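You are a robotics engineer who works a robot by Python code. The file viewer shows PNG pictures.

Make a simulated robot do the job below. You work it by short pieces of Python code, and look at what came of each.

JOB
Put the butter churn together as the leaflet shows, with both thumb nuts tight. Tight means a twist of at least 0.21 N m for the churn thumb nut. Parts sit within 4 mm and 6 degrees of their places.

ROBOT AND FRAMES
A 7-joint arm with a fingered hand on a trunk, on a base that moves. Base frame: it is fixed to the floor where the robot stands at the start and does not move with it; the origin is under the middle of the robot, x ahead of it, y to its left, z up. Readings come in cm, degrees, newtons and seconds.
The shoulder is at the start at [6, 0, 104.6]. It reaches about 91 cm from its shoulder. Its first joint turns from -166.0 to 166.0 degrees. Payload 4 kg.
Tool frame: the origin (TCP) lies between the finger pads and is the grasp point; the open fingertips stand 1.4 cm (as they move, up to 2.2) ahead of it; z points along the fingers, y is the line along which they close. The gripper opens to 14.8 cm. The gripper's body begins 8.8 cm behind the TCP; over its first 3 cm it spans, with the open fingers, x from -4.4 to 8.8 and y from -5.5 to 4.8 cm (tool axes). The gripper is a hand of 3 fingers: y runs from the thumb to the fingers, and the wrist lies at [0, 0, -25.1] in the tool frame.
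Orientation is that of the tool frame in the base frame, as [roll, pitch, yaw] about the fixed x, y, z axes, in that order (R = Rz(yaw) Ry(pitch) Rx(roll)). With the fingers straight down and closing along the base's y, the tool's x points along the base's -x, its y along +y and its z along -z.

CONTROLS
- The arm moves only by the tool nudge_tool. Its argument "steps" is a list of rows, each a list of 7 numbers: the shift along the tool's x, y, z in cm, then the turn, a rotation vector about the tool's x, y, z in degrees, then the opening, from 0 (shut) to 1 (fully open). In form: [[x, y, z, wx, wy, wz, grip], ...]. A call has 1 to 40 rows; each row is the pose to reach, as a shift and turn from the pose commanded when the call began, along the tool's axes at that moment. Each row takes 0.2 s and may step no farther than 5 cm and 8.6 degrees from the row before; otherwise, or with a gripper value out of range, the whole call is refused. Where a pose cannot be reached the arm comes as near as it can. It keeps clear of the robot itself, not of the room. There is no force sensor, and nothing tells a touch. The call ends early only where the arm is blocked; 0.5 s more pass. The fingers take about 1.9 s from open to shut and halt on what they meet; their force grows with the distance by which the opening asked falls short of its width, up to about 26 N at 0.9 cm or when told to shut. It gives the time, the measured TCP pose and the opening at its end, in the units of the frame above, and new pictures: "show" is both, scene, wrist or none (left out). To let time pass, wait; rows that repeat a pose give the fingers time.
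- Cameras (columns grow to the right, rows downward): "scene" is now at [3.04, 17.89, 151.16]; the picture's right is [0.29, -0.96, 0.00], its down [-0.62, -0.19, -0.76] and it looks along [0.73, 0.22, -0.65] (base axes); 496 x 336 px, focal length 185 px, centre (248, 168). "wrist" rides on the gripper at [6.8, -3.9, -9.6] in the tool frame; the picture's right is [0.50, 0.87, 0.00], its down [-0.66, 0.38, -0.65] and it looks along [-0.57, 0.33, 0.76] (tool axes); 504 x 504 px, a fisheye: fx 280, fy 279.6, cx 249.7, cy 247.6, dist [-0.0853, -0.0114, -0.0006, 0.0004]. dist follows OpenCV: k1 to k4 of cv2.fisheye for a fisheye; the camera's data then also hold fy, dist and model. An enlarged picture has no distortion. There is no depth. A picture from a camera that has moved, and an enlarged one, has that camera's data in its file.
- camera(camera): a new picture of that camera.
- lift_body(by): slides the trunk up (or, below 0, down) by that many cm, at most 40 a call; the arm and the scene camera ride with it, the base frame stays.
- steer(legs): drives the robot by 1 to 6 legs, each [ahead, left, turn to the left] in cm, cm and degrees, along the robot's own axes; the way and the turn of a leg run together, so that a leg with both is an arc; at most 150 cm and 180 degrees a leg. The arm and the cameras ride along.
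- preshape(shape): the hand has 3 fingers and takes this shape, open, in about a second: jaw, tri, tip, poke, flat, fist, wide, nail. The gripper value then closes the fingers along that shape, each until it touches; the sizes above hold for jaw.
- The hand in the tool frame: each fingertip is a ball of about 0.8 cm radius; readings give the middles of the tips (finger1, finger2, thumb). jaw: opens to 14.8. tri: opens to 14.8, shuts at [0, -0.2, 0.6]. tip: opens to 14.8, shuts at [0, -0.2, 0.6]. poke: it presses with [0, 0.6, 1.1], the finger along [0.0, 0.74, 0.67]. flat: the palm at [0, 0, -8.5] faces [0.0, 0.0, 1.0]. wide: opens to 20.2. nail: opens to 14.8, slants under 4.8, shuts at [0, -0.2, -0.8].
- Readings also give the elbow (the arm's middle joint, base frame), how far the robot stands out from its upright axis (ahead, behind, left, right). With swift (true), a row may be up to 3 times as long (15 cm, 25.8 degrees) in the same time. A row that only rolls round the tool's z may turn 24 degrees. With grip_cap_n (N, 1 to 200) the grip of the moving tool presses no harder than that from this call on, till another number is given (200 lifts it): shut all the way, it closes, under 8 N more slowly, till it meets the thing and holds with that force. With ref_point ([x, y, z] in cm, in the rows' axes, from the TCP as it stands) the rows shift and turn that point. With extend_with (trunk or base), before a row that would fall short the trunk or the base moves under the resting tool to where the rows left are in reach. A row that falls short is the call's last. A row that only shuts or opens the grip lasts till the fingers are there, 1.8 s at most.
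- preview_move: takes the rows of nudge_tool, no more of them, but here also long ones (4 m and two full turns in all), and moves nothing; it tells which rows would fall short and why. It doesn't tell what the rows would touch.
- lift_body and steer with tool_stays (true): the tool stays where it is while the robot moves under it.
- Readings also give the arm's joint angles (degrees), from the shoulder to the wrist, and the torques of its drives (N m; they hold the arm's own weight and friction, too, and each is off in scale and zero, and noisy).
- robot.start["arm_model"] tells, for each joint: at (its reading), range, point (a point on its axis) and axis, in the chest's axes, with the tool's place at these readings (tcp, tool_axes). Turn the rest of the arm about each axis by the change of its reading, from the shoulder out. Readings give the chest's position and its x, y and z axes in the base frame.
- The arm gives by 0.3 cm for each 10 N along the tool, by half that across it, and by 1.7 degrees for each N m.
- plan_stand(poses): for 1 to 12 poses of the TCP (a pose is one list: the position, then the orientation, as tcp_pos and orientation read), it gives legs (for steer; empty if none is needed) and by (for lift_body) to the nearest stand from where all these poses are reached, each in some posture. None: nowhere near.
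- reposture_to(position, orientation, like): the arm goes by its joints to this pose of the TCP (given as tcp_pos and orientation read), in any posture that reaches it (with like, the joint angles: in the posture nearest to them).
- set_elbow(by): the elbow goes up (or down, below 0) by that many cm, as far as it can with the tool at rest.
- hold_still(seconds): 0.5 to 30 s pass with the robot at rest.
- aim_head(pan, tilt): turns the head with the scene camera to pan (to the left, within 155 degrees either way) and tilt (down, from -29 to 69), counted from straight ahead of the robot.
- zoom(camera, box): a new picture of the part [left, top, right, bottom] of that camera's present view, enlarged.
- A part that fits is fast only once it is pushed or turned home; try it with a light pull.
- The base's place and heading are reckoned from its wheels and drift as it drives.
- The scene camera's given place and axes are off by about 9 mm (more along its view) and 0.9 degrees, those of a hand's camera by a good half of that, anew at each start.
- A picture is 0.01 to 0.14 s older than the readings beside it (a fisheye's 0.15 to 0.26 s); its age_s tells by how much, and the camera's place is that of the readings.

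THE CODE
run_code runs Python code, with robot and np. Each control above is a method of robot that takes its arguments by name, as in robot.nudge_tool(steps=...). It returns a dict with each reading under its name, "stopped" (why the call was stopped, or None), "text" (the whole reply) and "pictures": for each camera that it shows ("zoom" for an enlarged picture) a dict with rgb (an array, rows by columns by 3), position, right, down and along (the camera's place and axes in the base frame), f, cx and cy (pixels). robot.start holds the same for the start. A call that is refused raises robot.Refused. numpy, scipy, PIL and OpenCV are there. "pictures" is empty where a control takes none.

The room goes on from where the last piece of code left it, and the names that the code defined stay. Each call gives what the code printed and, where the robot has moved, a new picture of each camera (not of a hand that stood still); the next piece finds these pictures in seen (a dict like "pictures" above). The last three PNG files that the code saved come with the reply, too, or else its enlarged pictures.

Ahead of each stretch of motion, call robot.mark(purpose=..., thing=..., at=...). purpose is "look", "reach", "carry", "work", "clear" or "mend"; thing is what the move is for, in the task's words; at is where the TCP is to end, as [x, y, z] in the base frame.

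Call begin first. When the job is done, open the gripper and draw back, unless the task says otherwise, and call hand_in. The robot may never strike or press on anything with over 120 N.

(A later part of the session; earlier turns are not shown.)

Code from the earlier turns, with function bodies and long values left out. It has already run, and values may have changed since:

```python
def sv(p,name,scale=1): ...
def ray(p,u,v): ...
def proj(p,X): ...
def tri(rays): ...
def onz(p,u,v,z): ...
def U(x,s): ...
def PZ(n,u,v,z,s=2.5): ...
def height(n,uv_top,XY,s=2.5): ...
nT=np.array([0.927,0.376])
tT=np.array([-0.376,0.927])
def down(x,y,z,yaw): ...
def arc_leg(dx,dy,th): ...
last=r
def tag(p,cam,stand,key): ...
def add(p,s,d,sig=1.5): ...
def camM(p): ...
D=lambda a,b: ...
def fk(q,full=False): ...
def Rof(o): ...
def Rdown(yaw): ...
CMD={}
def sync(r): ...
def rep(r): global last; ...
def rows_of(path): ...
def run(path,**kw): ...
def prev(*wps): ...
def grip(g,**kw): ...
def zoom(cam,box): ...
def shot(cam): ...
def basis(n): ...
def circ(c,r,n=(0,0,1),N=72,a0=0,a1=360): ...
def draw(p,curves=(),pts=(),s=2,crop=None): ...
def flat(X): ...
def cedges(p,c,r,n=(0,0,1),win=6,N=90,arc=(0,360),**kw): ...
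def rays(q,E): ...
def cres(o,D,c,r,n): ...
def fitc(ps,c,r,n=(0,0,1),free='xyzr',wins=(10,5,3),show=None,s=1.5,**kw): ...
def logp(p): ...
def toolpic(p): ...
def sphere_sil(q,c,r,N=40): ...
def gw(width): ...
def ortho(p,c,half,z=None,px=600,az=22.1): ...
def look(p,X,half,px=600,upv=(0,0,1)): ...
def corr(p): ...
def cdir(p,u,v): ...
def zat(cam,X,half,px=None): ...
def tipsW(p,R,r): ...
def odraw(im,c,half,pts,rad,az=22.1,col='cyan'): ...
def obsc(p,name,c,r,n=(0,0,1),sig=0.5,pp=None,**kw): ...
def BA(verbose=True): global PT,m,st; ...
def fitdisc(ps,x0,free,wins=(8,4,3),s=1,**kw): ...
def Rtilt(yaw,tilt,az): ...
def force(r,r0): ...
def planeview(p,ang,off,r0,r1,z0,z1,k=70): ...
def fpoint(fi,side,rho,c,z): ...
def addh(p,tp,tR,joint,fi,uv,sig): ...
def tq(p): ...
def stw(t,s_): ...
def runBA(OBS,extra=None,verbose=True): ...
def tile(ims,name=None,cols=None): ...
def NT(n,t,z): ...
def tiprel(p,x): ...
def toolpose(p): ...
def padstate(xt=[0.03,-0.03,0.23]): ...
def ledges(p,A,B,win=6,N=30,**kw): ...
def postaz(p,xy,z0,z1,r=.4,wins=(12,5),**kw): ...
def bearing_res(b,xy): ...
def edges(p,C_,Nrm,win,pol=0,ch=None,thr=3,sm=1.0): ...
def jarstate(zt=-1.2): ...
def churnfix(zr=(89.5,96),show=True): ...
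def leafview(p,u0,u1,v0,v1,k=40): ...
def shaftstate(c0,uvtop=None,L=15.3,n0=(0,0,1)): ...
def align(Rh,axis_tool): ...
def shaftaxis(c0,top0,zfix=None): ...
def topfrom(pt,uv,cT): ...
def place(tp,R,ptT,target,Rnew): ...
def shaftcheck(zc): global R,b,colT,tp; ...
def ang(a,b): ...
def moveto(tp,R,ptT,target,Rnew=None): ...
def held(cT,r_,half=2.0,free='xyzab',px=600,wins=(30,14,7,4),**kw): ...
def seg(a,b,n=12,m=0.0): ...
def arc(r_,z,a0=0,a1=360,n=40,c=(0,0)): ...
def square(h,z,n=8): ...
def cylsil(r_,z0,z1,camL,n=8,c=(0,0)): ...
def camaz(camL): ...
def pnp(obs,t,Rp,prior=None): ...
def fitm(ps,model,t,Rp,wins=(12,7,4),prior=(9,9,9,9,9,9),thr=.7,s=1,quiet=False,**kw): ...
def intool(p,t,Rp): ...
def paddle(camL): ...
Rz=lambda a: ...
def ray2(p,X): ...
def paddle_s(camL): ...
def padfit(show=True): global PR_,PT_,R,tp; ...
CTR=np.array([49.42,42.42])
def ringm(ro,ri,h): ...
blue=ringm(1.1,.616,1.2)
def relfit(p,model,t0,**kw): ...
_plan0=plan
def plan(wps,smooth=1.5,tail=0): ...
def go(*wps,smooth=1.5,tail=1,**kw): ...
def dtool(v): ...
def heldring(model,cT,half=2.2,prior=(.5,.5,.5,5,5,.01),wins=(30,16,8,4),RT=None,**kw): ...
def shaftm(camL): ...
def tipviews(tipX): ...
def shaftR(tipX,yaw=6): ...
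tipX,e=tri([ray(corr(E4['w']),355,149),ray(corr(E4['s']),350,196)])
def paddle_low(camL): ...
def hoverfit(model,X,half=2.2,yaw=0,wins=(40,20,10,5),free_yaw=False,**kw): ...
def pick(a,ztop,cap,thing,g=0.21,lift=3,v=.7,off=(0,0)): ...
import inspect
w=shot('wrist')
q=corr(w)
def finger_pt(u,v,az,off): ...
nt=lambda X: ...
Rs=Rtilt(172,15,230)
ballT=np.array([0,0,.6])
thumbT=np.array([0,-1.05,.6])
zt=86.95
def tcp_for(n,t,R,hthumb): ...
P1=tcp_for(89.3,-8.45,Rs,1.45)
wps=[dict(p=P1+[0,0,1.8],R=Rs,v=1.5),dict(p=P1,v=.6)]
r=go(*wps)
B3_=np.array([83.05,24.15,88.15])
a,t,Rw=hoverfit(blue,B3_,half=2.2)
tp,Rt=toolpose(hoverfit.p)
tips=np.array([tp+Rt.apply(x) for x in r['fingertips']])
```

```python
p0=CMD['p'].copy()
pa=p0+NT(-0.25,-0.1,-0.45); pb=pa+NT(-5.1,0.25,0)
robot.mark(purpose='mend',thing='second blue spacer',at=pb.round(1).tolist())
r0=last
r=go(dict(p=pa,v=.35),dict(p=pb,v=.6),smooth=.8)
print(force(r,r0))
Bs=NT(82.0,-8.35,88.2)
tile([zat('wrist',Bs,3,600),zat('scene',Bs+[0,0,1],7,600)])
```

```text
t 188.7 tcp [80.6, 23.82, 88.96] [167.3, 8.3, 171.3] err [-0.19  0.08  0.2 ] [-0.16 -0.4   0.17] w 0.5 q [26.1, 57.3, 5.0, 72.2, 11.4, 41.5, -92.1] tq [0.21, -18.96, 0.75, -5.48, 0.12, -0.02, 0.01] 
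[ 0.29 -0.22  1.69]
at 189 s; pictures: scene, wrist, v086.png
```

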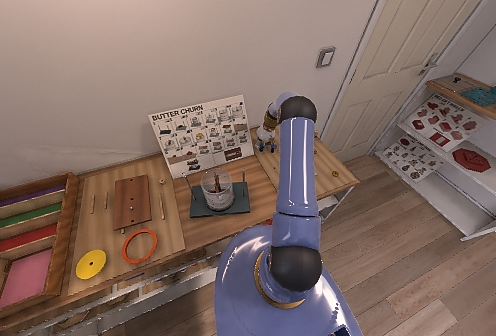

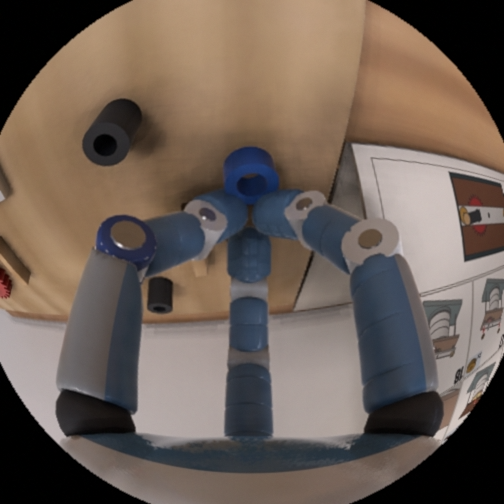

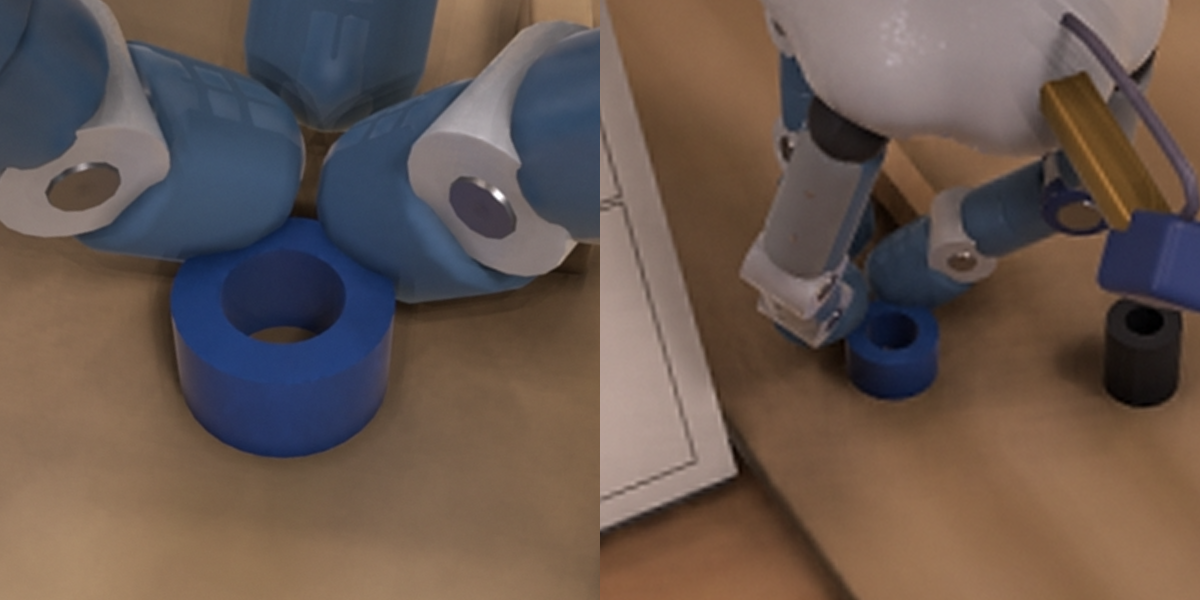

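```python
a,t,Rw=hoverfit(blue,Bs,half=2.2); print(nt(t))
Bs=t.copy()
tp,Rt=toolpose(hoverfit.p); off=CMD['p']-tp; print(off)
Rg=Rdown(172)
ph=np.r_[Bs[:2],Bs[2]+1.9]+off
robot.mark(purpose='reach',thing='second blue spacer',at=np.r_[Bs[:2],Bs[2]+.3].round(1).tolist())
p0=CMD['p'].copy()
r=go(dict(p=p0+NT(0.3,0,1.7),v=.8),dict(p=ph,R=Rg,g=.24,v=.6,w=3),smooth=.8)
a,t,Rw=hoverfit(blue,Bs,half=2.2); print(nt(t),r['fingertips'])
tile([fitm.ims[0],zat('scene',Bs+[0,0,1],7,600)])
```

```text
pos [78.916, 23.164, 88.404] rpy [-0.  0. -0.] n 94 med 0.22 sd [0.02 0.01 0.02 0.01 0.01 0.01]
in tool [1.797, -0.959, 0.149]
(81.87, -8.2, 88.4)
[ 0.02 -0.06 -0.25]
t 190.8 tcp [79.02, 23.16, 90.22] [179.7, 0.5, 172.1] err [0.08 0.05 0.17] [ 0.23 -0.54  0.1 ] w 3.48 q [17.3, 59.3, -3.5, 63.6, 3.7, 56.7, -81.5] tq [-0.08, -19.06, -0.52, -5.77, -0.03, 0.08, 0.02] 
pos [78.908, 23.302, 88.338] rpy [-0. -0.  0.] n 102 med 0.22 sd [0.02 0.01 0.03 0.01 0.01 0.01]
in tool [0.075, 0.044, 1.884]
(81.91, -8.07, 88.34) [[2.21, 1.27, 0.6], [-2.2, 1.34, 0.66], [-0.02, -2.56, 0.67]]
at 191 s; pictures: scene, wrist, v087.png
```

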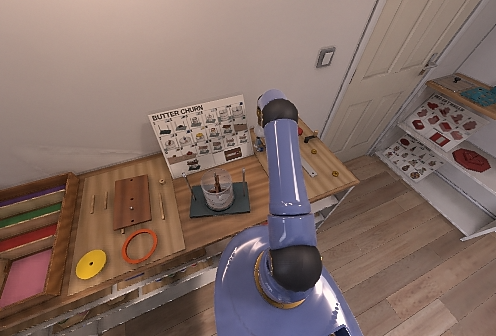

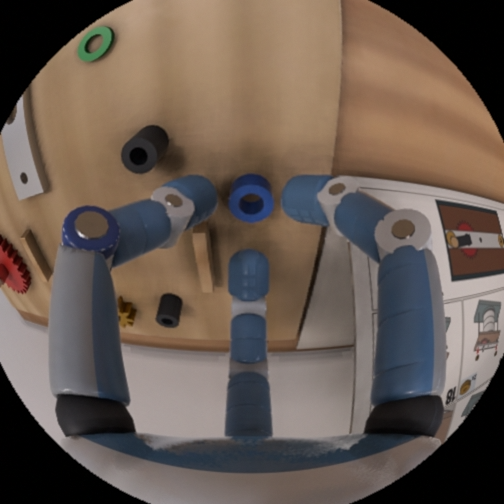

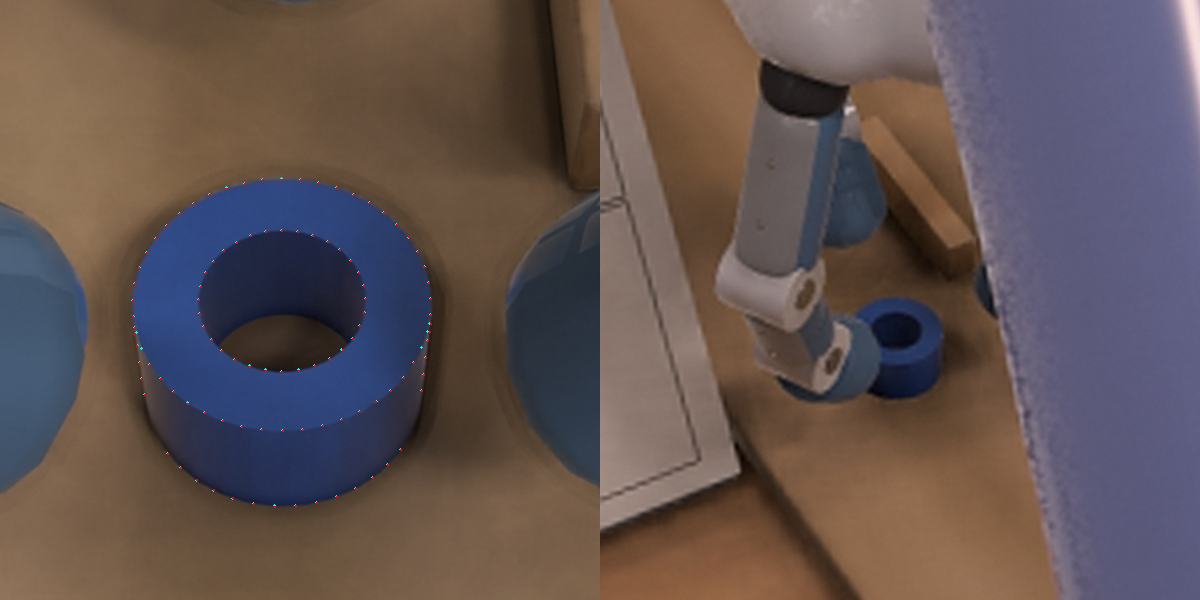

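```python
r0=last
r=go(dict(d=dtool([a[0],a[1],a[2]-0.2]),v=.5))
print(force(r,r0))
a,t,Rw=hoverfit(blue,t,half=2.2); print(nt(t),r['fingertips'])
tile([fitm.ims[0],zat('scene',Bs+[0,0,1],5,600)])
```

```text
t 192.1 tcp [78.86, 23.39, 88.55] [179.7, 0.5, 172.1] err [-0.01  0.23  0.18] [ 0.23 -0.54  0.1 ] w 3.53 q [17.3, 60.9, -3.3, 63.6, 3.7, 55.0, -81.5] tq [0.07, -19.64, -0.28, -5.22, -0.01, -0.04, -0.01] 
[-0.22 -0.16  0.35]
pos [78.957, 23.227, 88.283] rpy [ 0. -0. -0.] n 102 med 0.23 sd [0.02 0.01 0.02 0.01 0.01 0.01]
in tool [-0.019, 0.06, 0.26]
(81.93, -8.16, 88.28) [[2.16, 1.34, 0.61], [-2.2, 1.34, 0.66], [-0.02, -2.56, 0.67]]
at 192 s; pictures: scene, wrist, v088.png
```

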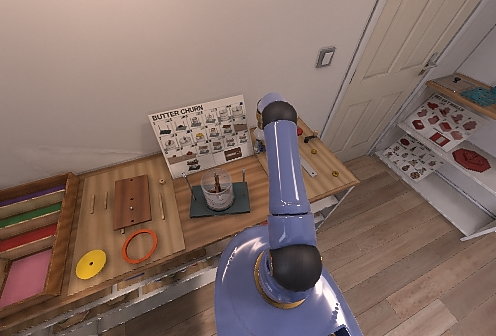

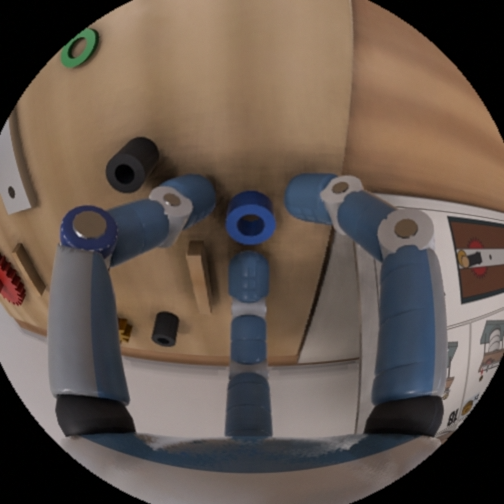

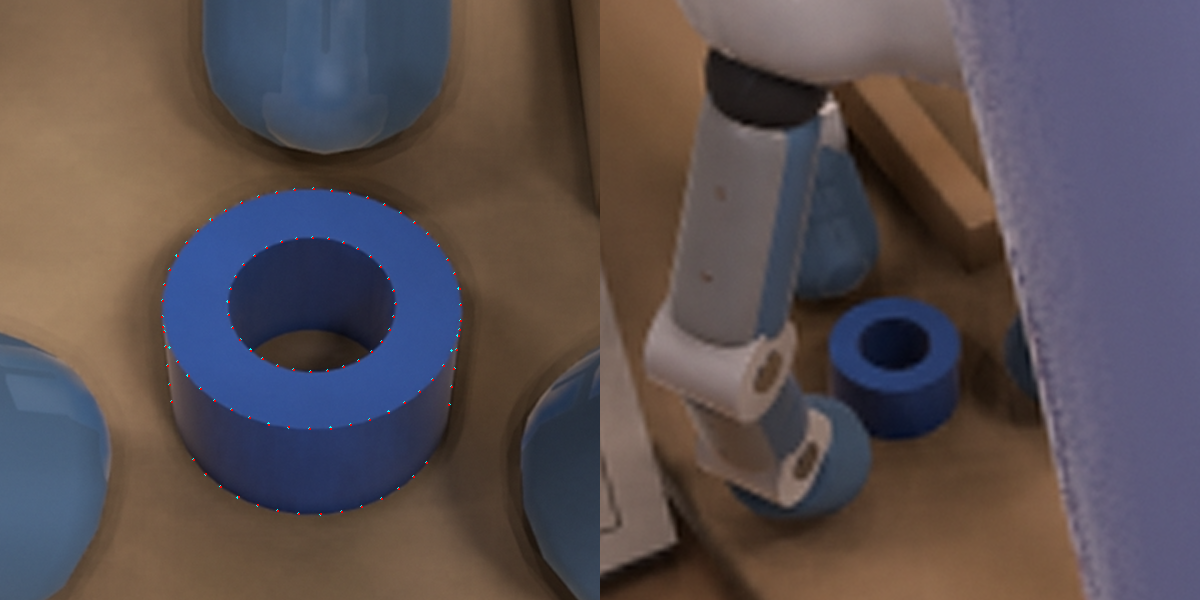

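```python
def closeat(dz=0.0,cap=5,dxy=(0,0)):
    r=robot.nudge_tool(steps=[[dxy[0],dxy[1],dz,0,0,0,float(CMD['g'])],[dxy[0],dxy[1],dz,0,0,0,0.0]],grip_cap_n=cap)
    CMD['p']=CMD['p']+CMD['R'].apply([dxy[0],dxy[1],dz]); CMD['g']=0.0; rep(r); print('tips',r['fingertips']); return r
r=closeat(0.1,5)
HT,HR=heldring(blue,np.array([0,0,.18]))
tile([fitm.ims[0]])
```

```text
t 193.7 tcp [78.96, 23.21, 88.36] [179.7, 0.5, 172.1] err [0.09 0.05 0.09] [ 0.23 -0.54  0.1 ] w 1.76 q [17.3, 61.0, -3.3, 63.6, 3.7, 54.9, -81.5] tq [0.06, -19.46, -0.33, -5.43, -0.02, 0.01, -0.01] 
tips [[1.52, 0.9, 0.55], [-1.39, 0.74, 0.66], [0.02, -1.63, 0.66]]
pos [78.922, 23.191, 88.311] rpy [ -0.82   0.78 172.07] n 87 med 0.16 sd [0.02 0.01 0.03 0.64 0.49 0.01]
in tool [0.125, 0.01, -0.001] axis [ 0.22 -0.62]
at 194 s; pictures: scene, wrist, v089.png
```

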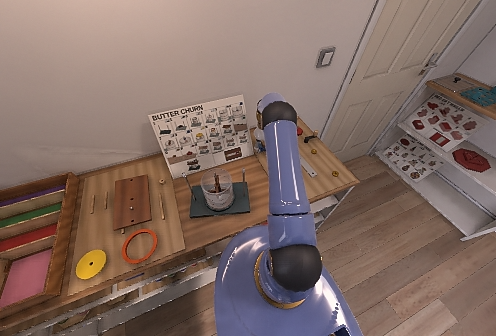

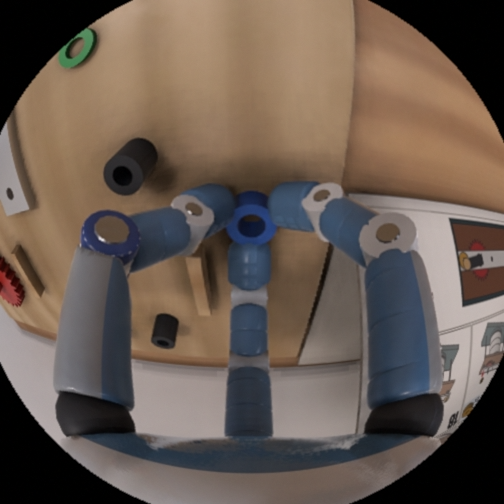

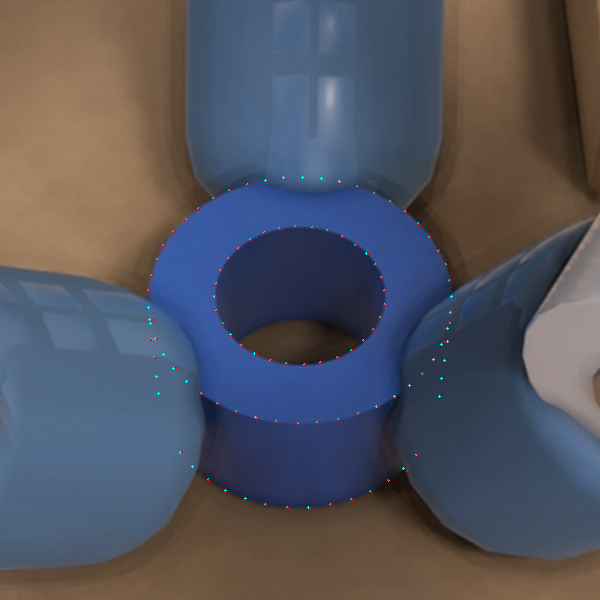

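```python
robot.mark(purpose='carry',thing='second blue spacer',at=[49.3,42.4,100.2])
r=go(dict(d=[0,0,1.2],v=.5),dict(d=[-.8,-.3,2.3],v=.9))
print(r['fingertips'])
HT,HR=heldring(blue,HT)
tile([fitm.ims[0]])
```

```text
t 195.6 tcp [78.26, 22.96, 91.95] [179.7, 0.5, 172.1] err [0.19 0.1  0.18] [ 0.23 -0.54  0.1 ] w 1.72 q [17.5, 56.1, -3.3, 66.8, 3.4, 56.7, -81.6] tq [0.04, -18.66, -0.36, -5.71, 0.0, 0.08, -0.01] 
[[1.52, 0.9, 0.55], [-1.39, 0.74, 0.66], [0.02, -1.63, 0.66]]
pos [78.115, 22.934, 91.892] rpy [ -0.6    0.26 172.15] n 83 med 0.18 sd [0.02 0.01 0.03 0.65 0.5  0.01]
in tool [0.105, 0.019, 0.033] axis [-0.29 -0.46]
at 196 s; pictures: scene, wrist, v090.png
```

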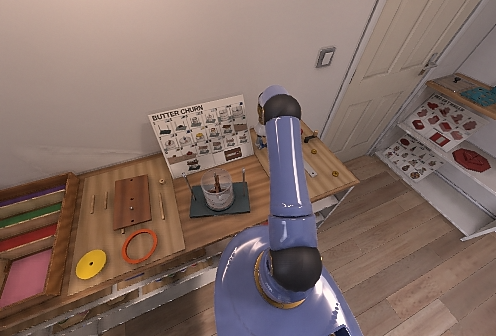

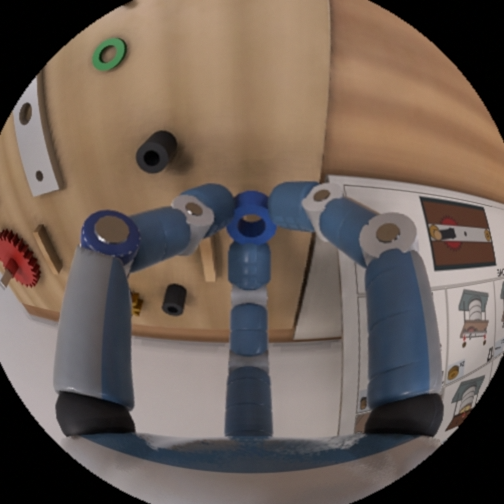

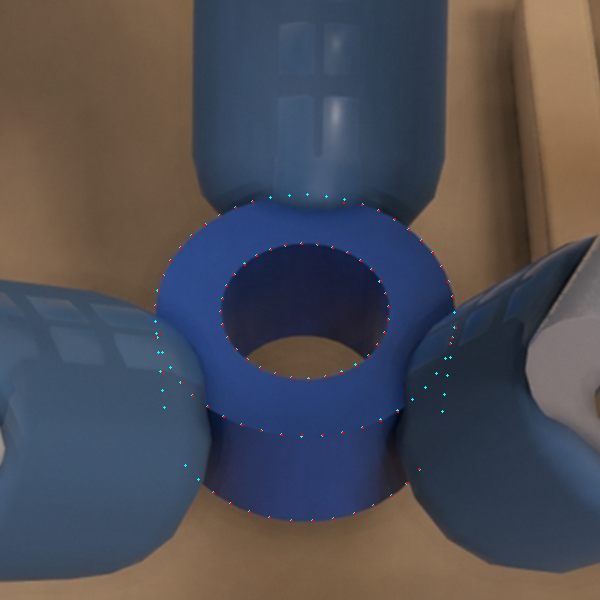

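```python
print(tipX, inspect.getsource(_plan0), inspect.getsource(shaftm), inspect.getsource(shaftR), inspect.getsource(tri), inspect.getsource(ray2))
ph=np.r_[tipX[:2],tipX[2]+3.1]
wps=[dict(p=NT(74,-4,103),R=Rdown(135),v=3.5,w=8),dict(p=NT(65.5,11,113),R=Rdown(65),v=3.5,w=8),dict(p=ph+[0,0,1.6],R=Rdown(35),v=2.5,w=8),dict(p=ph,v=.5)]
prev(*wps)
```

```text
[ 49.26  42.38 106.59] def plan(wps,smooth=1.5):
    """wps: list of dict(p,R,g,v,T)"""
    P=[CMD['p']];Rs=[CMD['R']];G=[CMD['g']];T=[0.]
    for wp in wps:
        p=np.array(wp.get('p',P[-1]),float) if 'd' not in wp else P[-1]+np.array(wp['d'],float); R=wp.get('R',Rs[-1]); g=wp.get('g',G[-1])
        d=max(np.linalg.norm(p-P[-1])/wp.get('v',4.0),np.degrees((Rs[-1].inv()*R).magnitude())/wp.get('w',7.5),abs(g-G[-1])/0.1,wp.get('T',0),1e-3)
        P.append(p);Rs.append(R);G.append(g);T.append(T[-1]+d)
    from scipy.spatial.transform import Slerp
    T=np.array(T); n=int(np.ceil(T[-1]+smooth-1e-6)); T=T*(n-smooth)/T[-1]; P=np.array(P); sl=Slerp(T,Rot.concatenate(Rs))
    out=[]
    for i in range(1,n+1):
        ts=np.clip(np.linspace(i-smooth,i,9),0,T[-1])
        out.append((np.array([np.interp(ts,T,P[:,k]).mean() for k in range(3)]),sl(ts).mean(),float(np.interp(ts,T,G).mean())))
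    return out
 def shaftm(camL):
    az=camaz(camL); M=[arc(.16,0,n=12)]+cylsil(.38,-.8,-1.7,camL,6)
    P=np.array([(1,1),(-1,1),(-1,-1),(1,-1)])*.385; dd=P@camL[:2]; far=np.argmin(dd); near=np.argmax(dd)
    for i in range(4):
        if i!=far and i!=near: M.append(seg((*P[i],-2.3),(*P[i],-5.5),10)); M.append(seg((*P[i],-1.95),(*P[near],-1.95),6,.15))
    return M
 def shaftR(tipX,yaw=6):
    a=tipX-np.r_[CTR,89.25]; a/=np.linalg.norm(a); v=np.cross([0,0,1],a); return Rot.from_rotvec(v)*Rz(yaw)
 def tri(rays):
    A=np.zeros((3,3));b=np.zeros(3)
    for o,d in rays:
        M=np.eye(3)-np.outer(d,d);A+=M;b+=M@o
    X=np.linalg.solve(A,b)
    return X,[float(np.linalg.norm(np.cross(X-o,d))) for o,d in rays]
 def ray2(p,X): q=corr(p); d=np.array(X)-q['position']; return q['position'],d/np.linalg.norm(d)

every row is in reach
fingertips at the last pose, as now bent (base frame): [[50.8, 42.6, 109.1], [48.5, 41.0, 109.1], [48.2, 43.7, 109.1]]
at 196 s; pictures: scene, wrist
```

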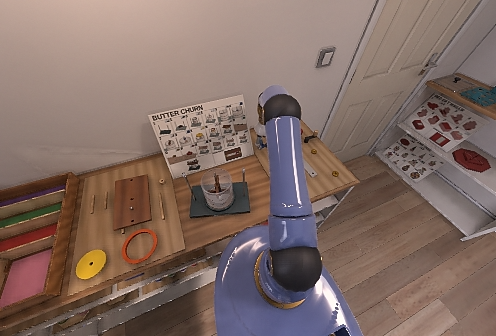

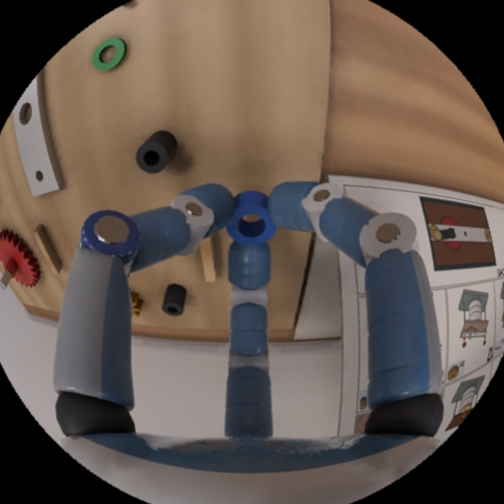

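```python
r=go(*wps)
HT,HR=heldring(blue,HT); im0=fitm.ims[0]
pw,ps=tipviews(tipX)
t,Rw=fitm([pw,ps],shaftm,tipX,shaftR(tipX,5.5),prior=(.5,.5,.1,1,1,1),wins=(20,10,5))
tile([im0]+fitm.ims)
```

```text
t 200.7 tcp [49.12, 42.59, 109.8] [-180.0, -0.4, 35.3] err [-0.14  0.21  0.11] [ 0.23 -0.33  0.3 ] w 1.64 q [-31.6, 7.5, -18.7, 114.4, 3.0, 58.2, 88.0] tq [-0.08, -8.63, -0.21, -5.39, 0.07, -0.11, 0.01] 
pos [49.196, 42.564, 109.694] rpy [-0.62 -1.56 35.19] n 93 med 0.24 sd [0.01 0.02 0.03 0.47 0.64 0.01]
in tool [0.087, 0.031, 0.068] axis [-1.2  -0.69]
pos [49.205, 42.297, 106.573] rpy [ 0.17 -0.2   5.97] n 77 med 0.72 sd [0.01 0.02 0.04 0.41 0.27 0.9 ]
at 201 s; pictures: scene, wrist, v091.png
```

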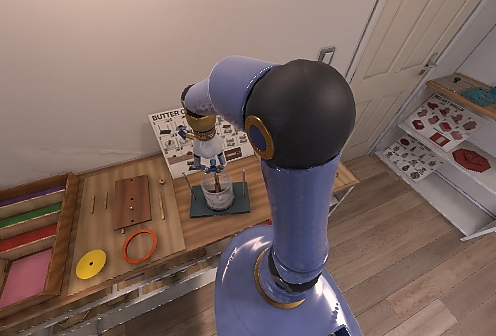

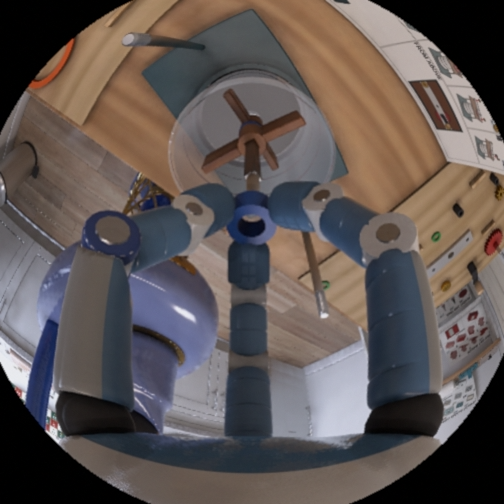

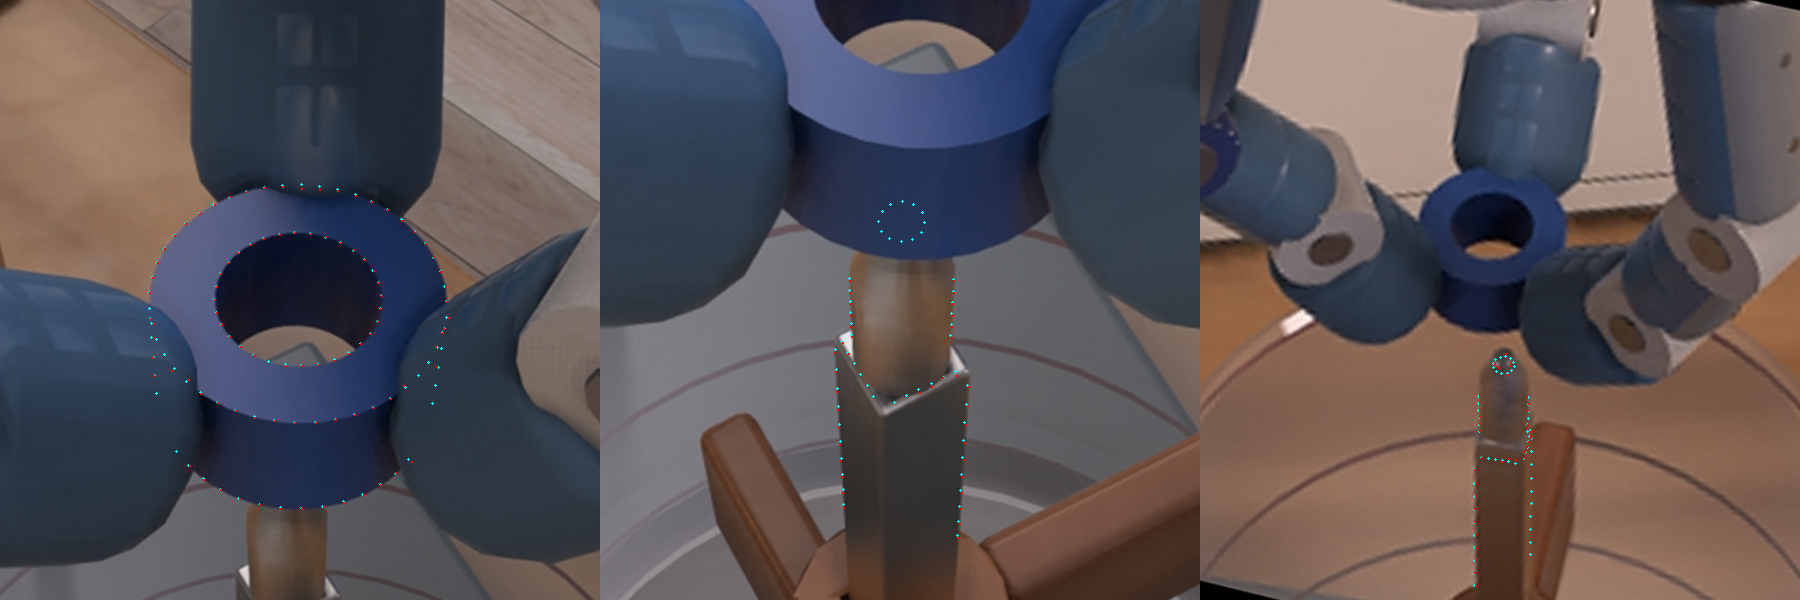

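```python
tp,Rt=toolpose(pw); Hc=tp+Rt.apply(HT)
# scene camera offset from the held spacer
t2,_=fitm(ps,blue,Hc,Rt*HR,prior=(.4,.4,.4,.01,.01,.01),wins=(14,8,4)); ims=fitm.ims
o,d=ray2(ps,t2); dlt=(Hc-o)-((Hc-o)@d)*d; print('scene offset',dlt)
def sray(ps,u,v,dlt): o,d=ray(corr(ps),u,v); return o+dlt,d
o,d=sray(ps,302,445,dlt); az=np.radians(185.5); 
X,e=tri([ray(corr(pw),302.5,357.5),(o-0.4*np.array([np.cos(az),np.sin(az),0]),d)]); print('shoulder',X,e)
o,d=sray(ps,304,354,dlt); k=(X[2]+1.9-o[2])/d[2]; print('tip on z',o+k*d, 'held',Hc)
SH=X
tile(ims)
```

```text
pos [49.398, 42.542, 109.634] rpy [-0.62 -1.56 35.19] n 90 med 0.4 sd [0.17 0.05 0.22 0.01 0.01 0.01]
scene offset [-0.1   0.05 -0.07]
shoulder [ 49.28  42.39 104.72] [0.044136829014561424, 0.04413682901457372]
tip on z [ 49.23  42.38 106.62] held [ 49.2   42.56 109.69]
at 201 s; pictures: v092.png
```

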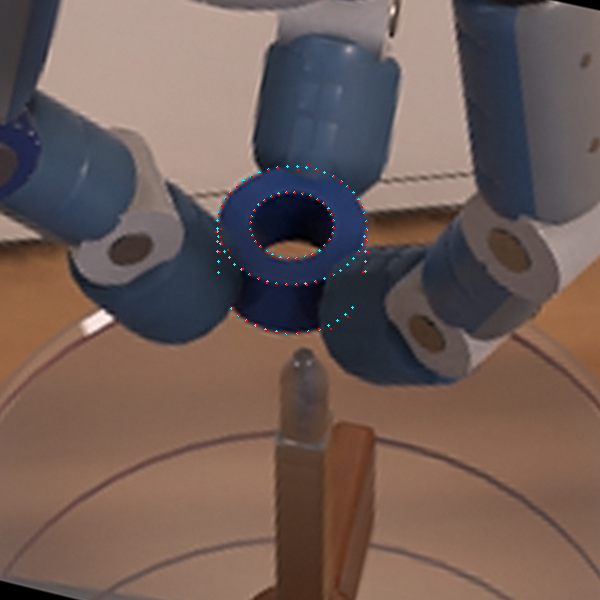

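```python
ax=HR.apply([0,0,1.]); Rn=align(Rt,ax*np.sign(Rt.apply(ax)[2]))
bot=HT+HR.apply([0,0,-1.2])
p1,Rc=place(tp,Rt,bot,[49.26,42.39,107.3],Rn)
p2,_=place(tp,Rt,bot,[49.27,42.39,105.15],Rn)
r0=last
r=go(dict(p=p1,R=Rc,v=.6),dict(p=p2,v=.5),smooth=1)
print(force(r,r0))
HT,HR=heldring(blue,HT); im0=fitm.ims[0]
pw=zat('wrist',SH+[0,0,.3],2.2,600); ps=zat('scene',SH+[0,0,.8],3.5,600)
tile([im0,pw,ps])
```

```text
t 202.7 tcp [49.2, 42.19, 106.4] [-179.5, 1.0, 35.2] err [-0.13 -0.02  0.05] [ 0.23 -0.52  0.19] w 1.66 q [-33.9, 11.4, -22.4, 116.7, 5.9, 53.8, 84.7] tq [-0.13, -9.78, -0.57, -5.18, -0.02, 0.01, 0.03] 
[ 0.3   0.79 -1.51]
pos [49.464, 42.224, 106.254] rpy [ 0.66  0.16 35.32] n 90 med 0.19 sd [0.01 0.02 0.03 0.47 0.63 0.01]
in tool [0.127, 0.03, 0.059] axis [-0.74  0.32]
at 203 s; pictures: scene, wrist, v093.png
```

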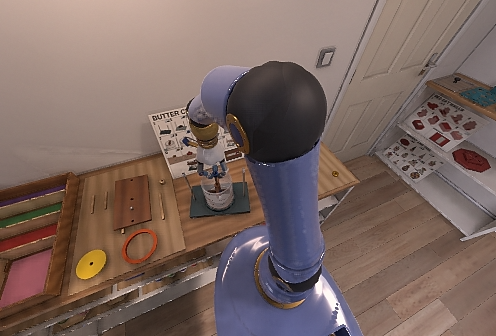

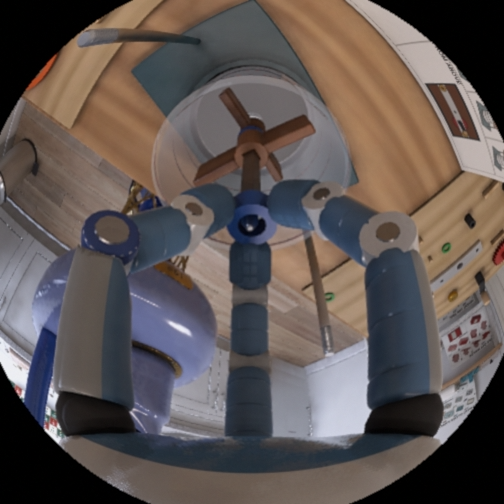

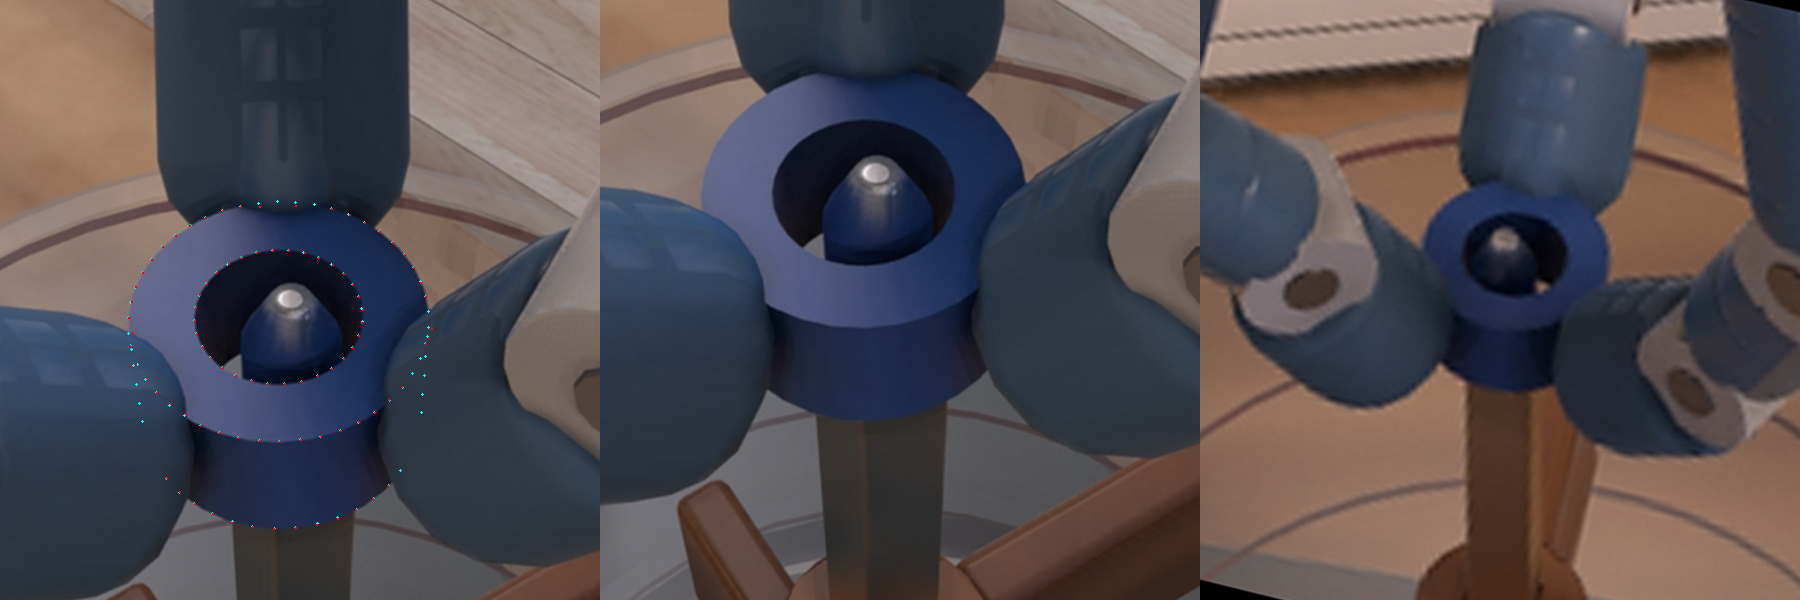

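```python
def reltip(model,uvw,pw_,uvs,ps_):
    tp,Rt=toolpose(pw_); Hc=tp+Rt.apply(HT)
    t2,_=fitm(ps_,model,Hc,Rt*HR,prior=(.4,.4,.4,.01,.01,.01),wins=(20,10,4))
    o,d=ray2(ps_,t2); dlt=(Hc-o)-((Hc-o)@d)*d
    X,e=tri([ray(corr(pw_),*uvw),sray(ps_,*uvs,dlt)]); print('scene offset',dlt,'tip',X,e,'held',Hc,'diff',X-Hc); return X,Hc,tp,Rt
X,Hc,tp,Rt=reltip(blue,(290,299),heldring.p,(303,237),ps)
```

```text
pos [49.576, 42.296, 106.047] rpy [ 0.66  0.16 35.32] n 88 med 0.49 sd [0.15 0.05 0.21 0.01 0.01 0.01]
scene offset [ 0.03 -0.03  0.02] tip [ 49.43  42.35 106.58] [0.001594522482818518, 0.0015945224828307395] held [ 49.46  42.22 106.25] diff [-0.04  0.13  0.32]
at 203 s; pictures: none, as the robot has not moved
```

```python
r0=last
r=go(dict(d=[-0.03,0.13,-0.1],v=.15),dict(d=[0,0,-0.9],v=.25),smooth=.5)
print(force(r,r0))
HT,HR=heldring(blue,HT); im0=fitm.ims[0]
ps=zat('scene',SH+[0,0,.3],3.5,600)
tile([im0,ps])
```

```text
t 204.4 tcp [49.07, 42.27, 105.32] [-179.5, 1.0, 35.2] err [-0.23 -0.07 -0.03] [ 0.23 -0.52  0.19] w 1.66 q [-33.7, 12.6, -22.2, 117.3, 6.5, 52.1, 84.3] tq [-0.04, -10.03, -0.68, -5.12, 0.0, 0.05, 0.02] 
[ 0.15  0.13 -0.37]
pos [49.474, 42.241, 105.265] rpy [ 0.95  0.12 35.29] n 78 med 0.2 sd [0.01 0.02 0.03 0.48 0.68 0.01]
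in tool [0.118, 0.051, 0.062] axis [-0.76  0.57]
at 204 s; pictures: scene, wrist, v094.png
```

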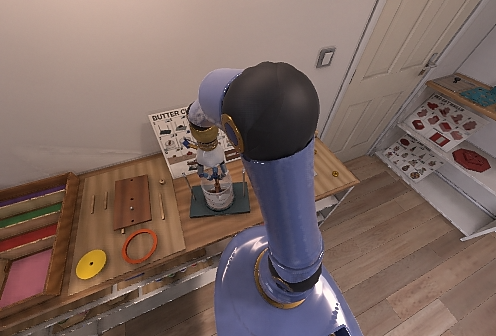

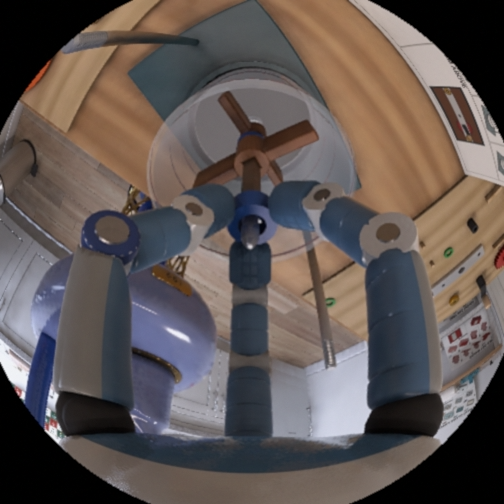

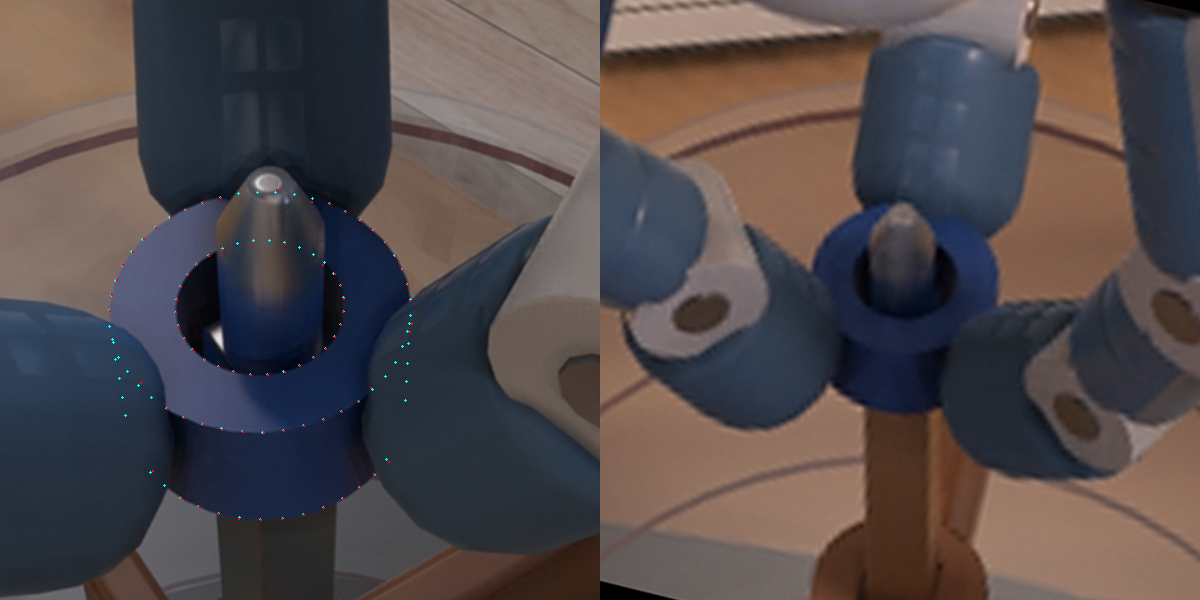

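```python
r0=last
r=go(dict(d=[0,0.08,-1.0],v=.6),dict(d=[-0.03,0.07,-3.8],v=1.0),smooth=1)
print(force(r,r0))
HT,HR=heldring(blue,HT); im0=fitm.ims[0]
tile([im0,zat('scene',np.r_[CTR,102],6,600)])
```

```text
t 206.2 tcp [49.03, 42.43, 100.42] [-179.5, 1.0, 35.2] err [-0.24 -0.06 -0.13] [ 0.23 -0.52  0.19] w 1.75 q [-32.3, 17.9, -20.8, 120.4, 9.6, 44.2, 81.9] tq [-0.08, -10.94, -0.75, -4.39, 0.01, -0.05, -0.02] 
[-0.05  0.06  0.58]
pos [49.267, 42.615, 100.392] rpy [-0.44  0.29 35.18] n 69 med 0.18 sd [0.01 0.02 0.04 0.51 0.68 0.01]
in tool [0.141, 0.031, 0.011] axis [-0.74 -0.85]
at 206 s; pictures: scene, wrist, v095.png
```

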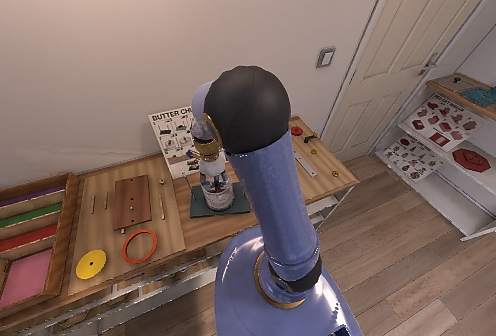

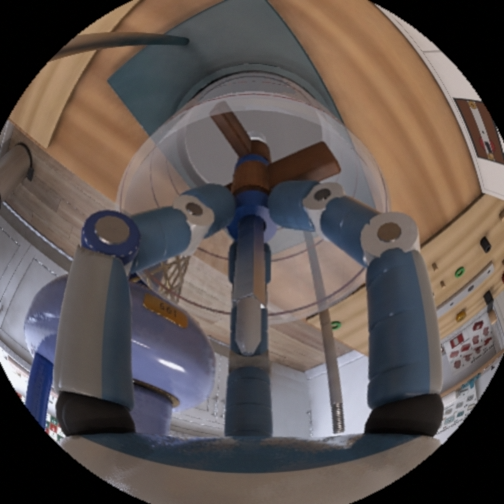

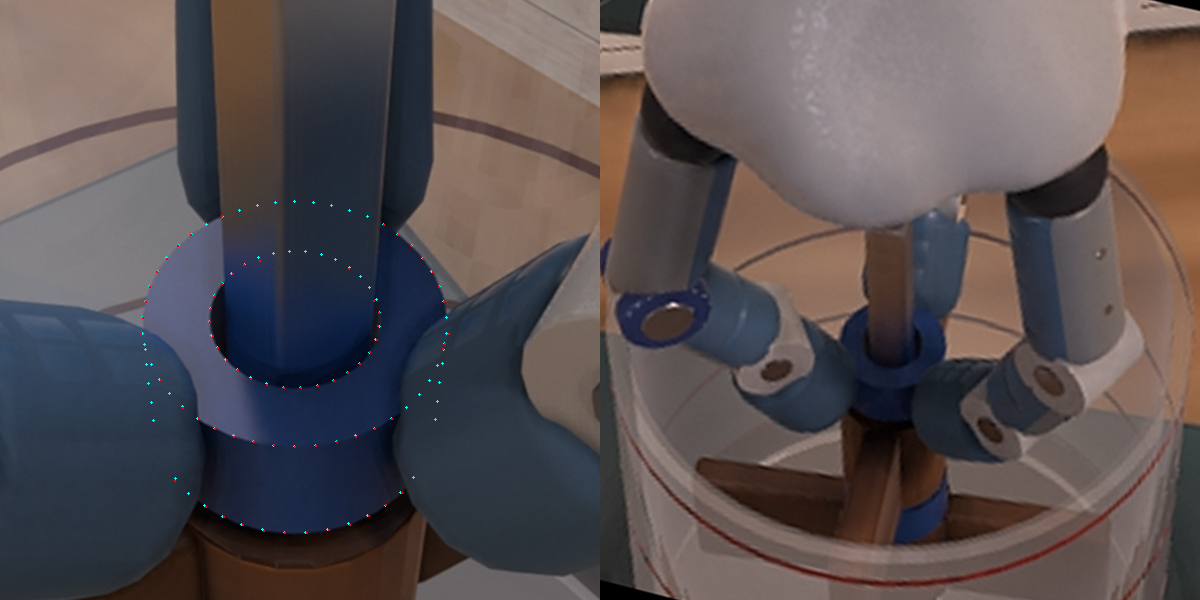

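```python
w=shot('wrist'); pz=robot.zoom(camera='wrist',box=[100,70,400,370])
tp,Rt=toolpose(w)
p=zoom('wrist',[100,70,400,370])
tile([draw(p,[circ(np.r_[CTR,101.65],5.9),circ(np.r_[CTR,101.65],5.5)],s=2)])
print(CTR)
```

```text
[49.42 42.42]
at 206 s; pictures: v096.png
```

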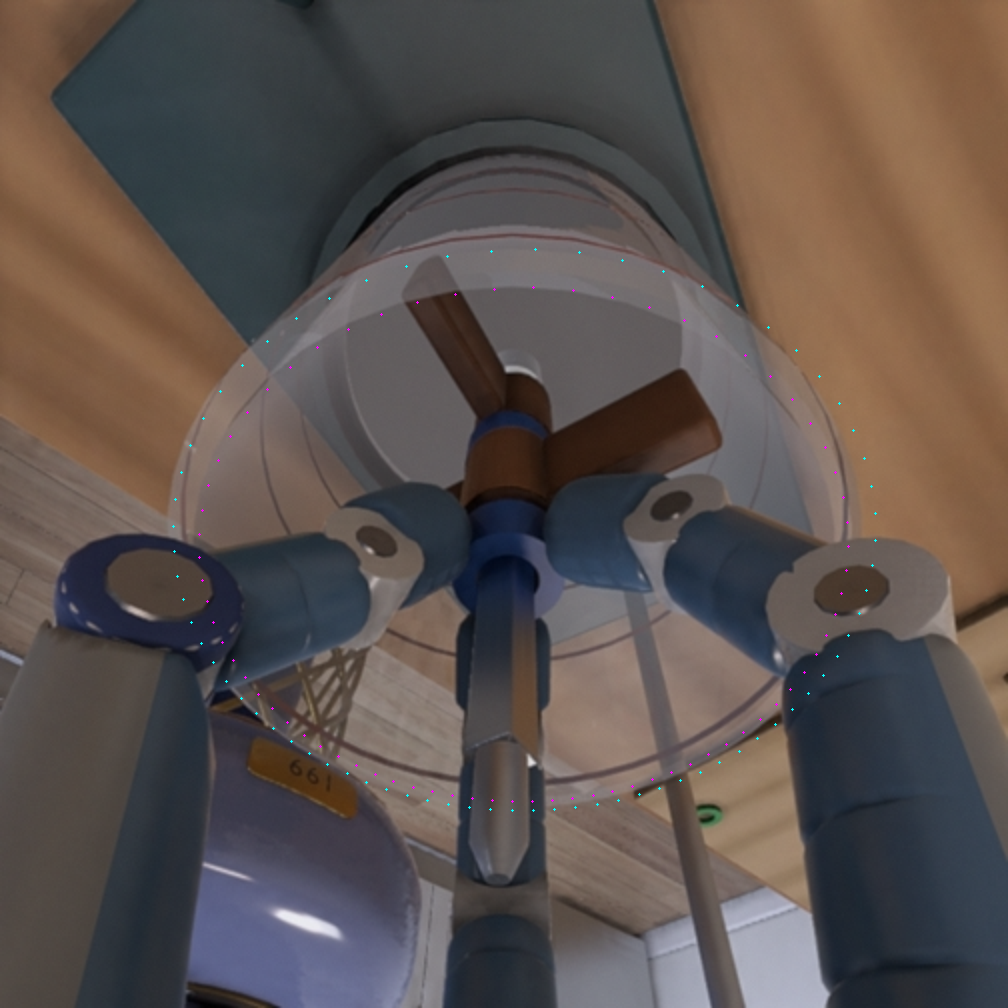

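```python
q=corr(p)
print('tip',onz(q,498/2,879/2,106.6),'bearing',onz(q,520/2,372/2,89.5))
x=fitc(p,[49.25,42.5,101.65],5.9,free='xyz',wins=(5,3,2),s=2); tile(fitc.ims)
print('held',tp+Rt.apply(HT))
```

```text
tip [ 49.4   43.05 106.6 ] bearing [49.61 42.67 89.5 ]
c [49.256, 42.471, 101.528] r 5.9 tilt [0. 0.] n 49 med px 0.22
held [ 49.27  42.62 100.39]
at 206 s; pictures: v097.png
```

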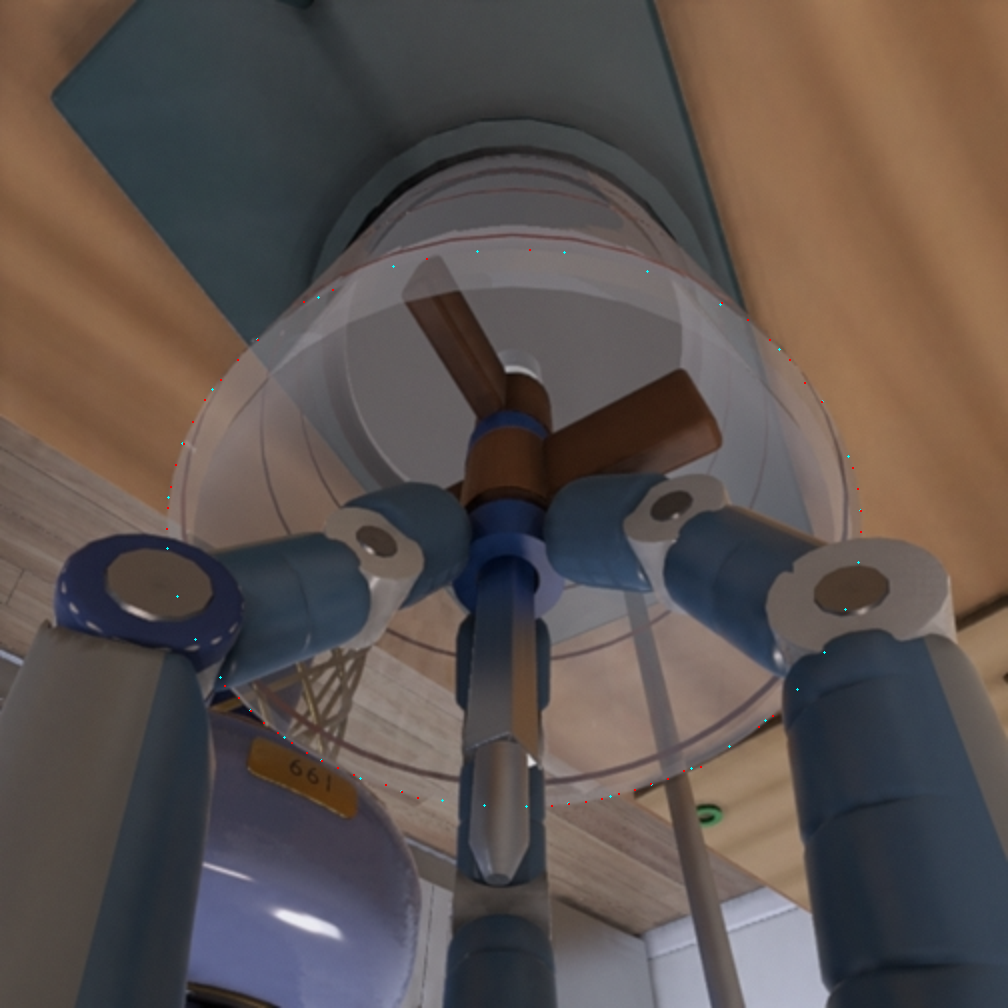

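```python
r=go(dict(d=[0.02,-0.15,-0.1],v=.2),smooth=.5)
robot.mark(purpose='clear',thing='second blue spacer',at=[49.2,42.3,111])
r=grip(0.21)
r=go(dict(d=[0,0,3],v=1.2),dict(d=[0,0,7.5],v=2.5),dict(d=[0,0,.6],v=.6))
pw,ps=tipviews(tipX)
tile([pw,ps,zat('wrist',np.r_[CTR,100],3.5,600)])
```

```text
t 206.9 tcp [49.08, 42.43, 100.36] [-179.5, 1.0, 35.2] err [-0.21  0.09 -0.09] [ 0.23 -0.52  0.19] w 1.75 q [-32.2, 18.0, -20.8, 120.6, 9.7, 43.9, 81.6] tq [0.22, -10.23, -0.77, -4.56, 0.05, -0.06, -0.03] 
t 208.1 tcp [49.08, 42.42, 100.36] [-179.5, 1.0, 35.2] err [-0.21  0.08 -0.09] [ 0.23 -0.52  0.19] w 2.95 q [-32.2, 18.0, -20.8, 120.6, 9.6, 43.9, 81.6] tq [0.05, -10.51, -0.8, -4.74, 0.03, 0.0, -0.02] 
tips [[2.03, 1.24, 0.62], [-1.98, 1.23, 0.61], [-0.05, -2.36, 0.59]]
t 210.1 tcp [49.05, 42.19, 111.8] [-179.5, 0.9, 35.2] err [-0.24 -0.15  0.25] [ 0.29 -0.6   0.19] w 2.96 q [-34.2, 6.8, -22.0, 111.7, 3.3, 63.0, 87.2] tq [0.28, -8.15, -0.37, -5.91, 0.12, 0.08, -0.04]
at 210 s; pictures: scene, wrist, v098.png
```

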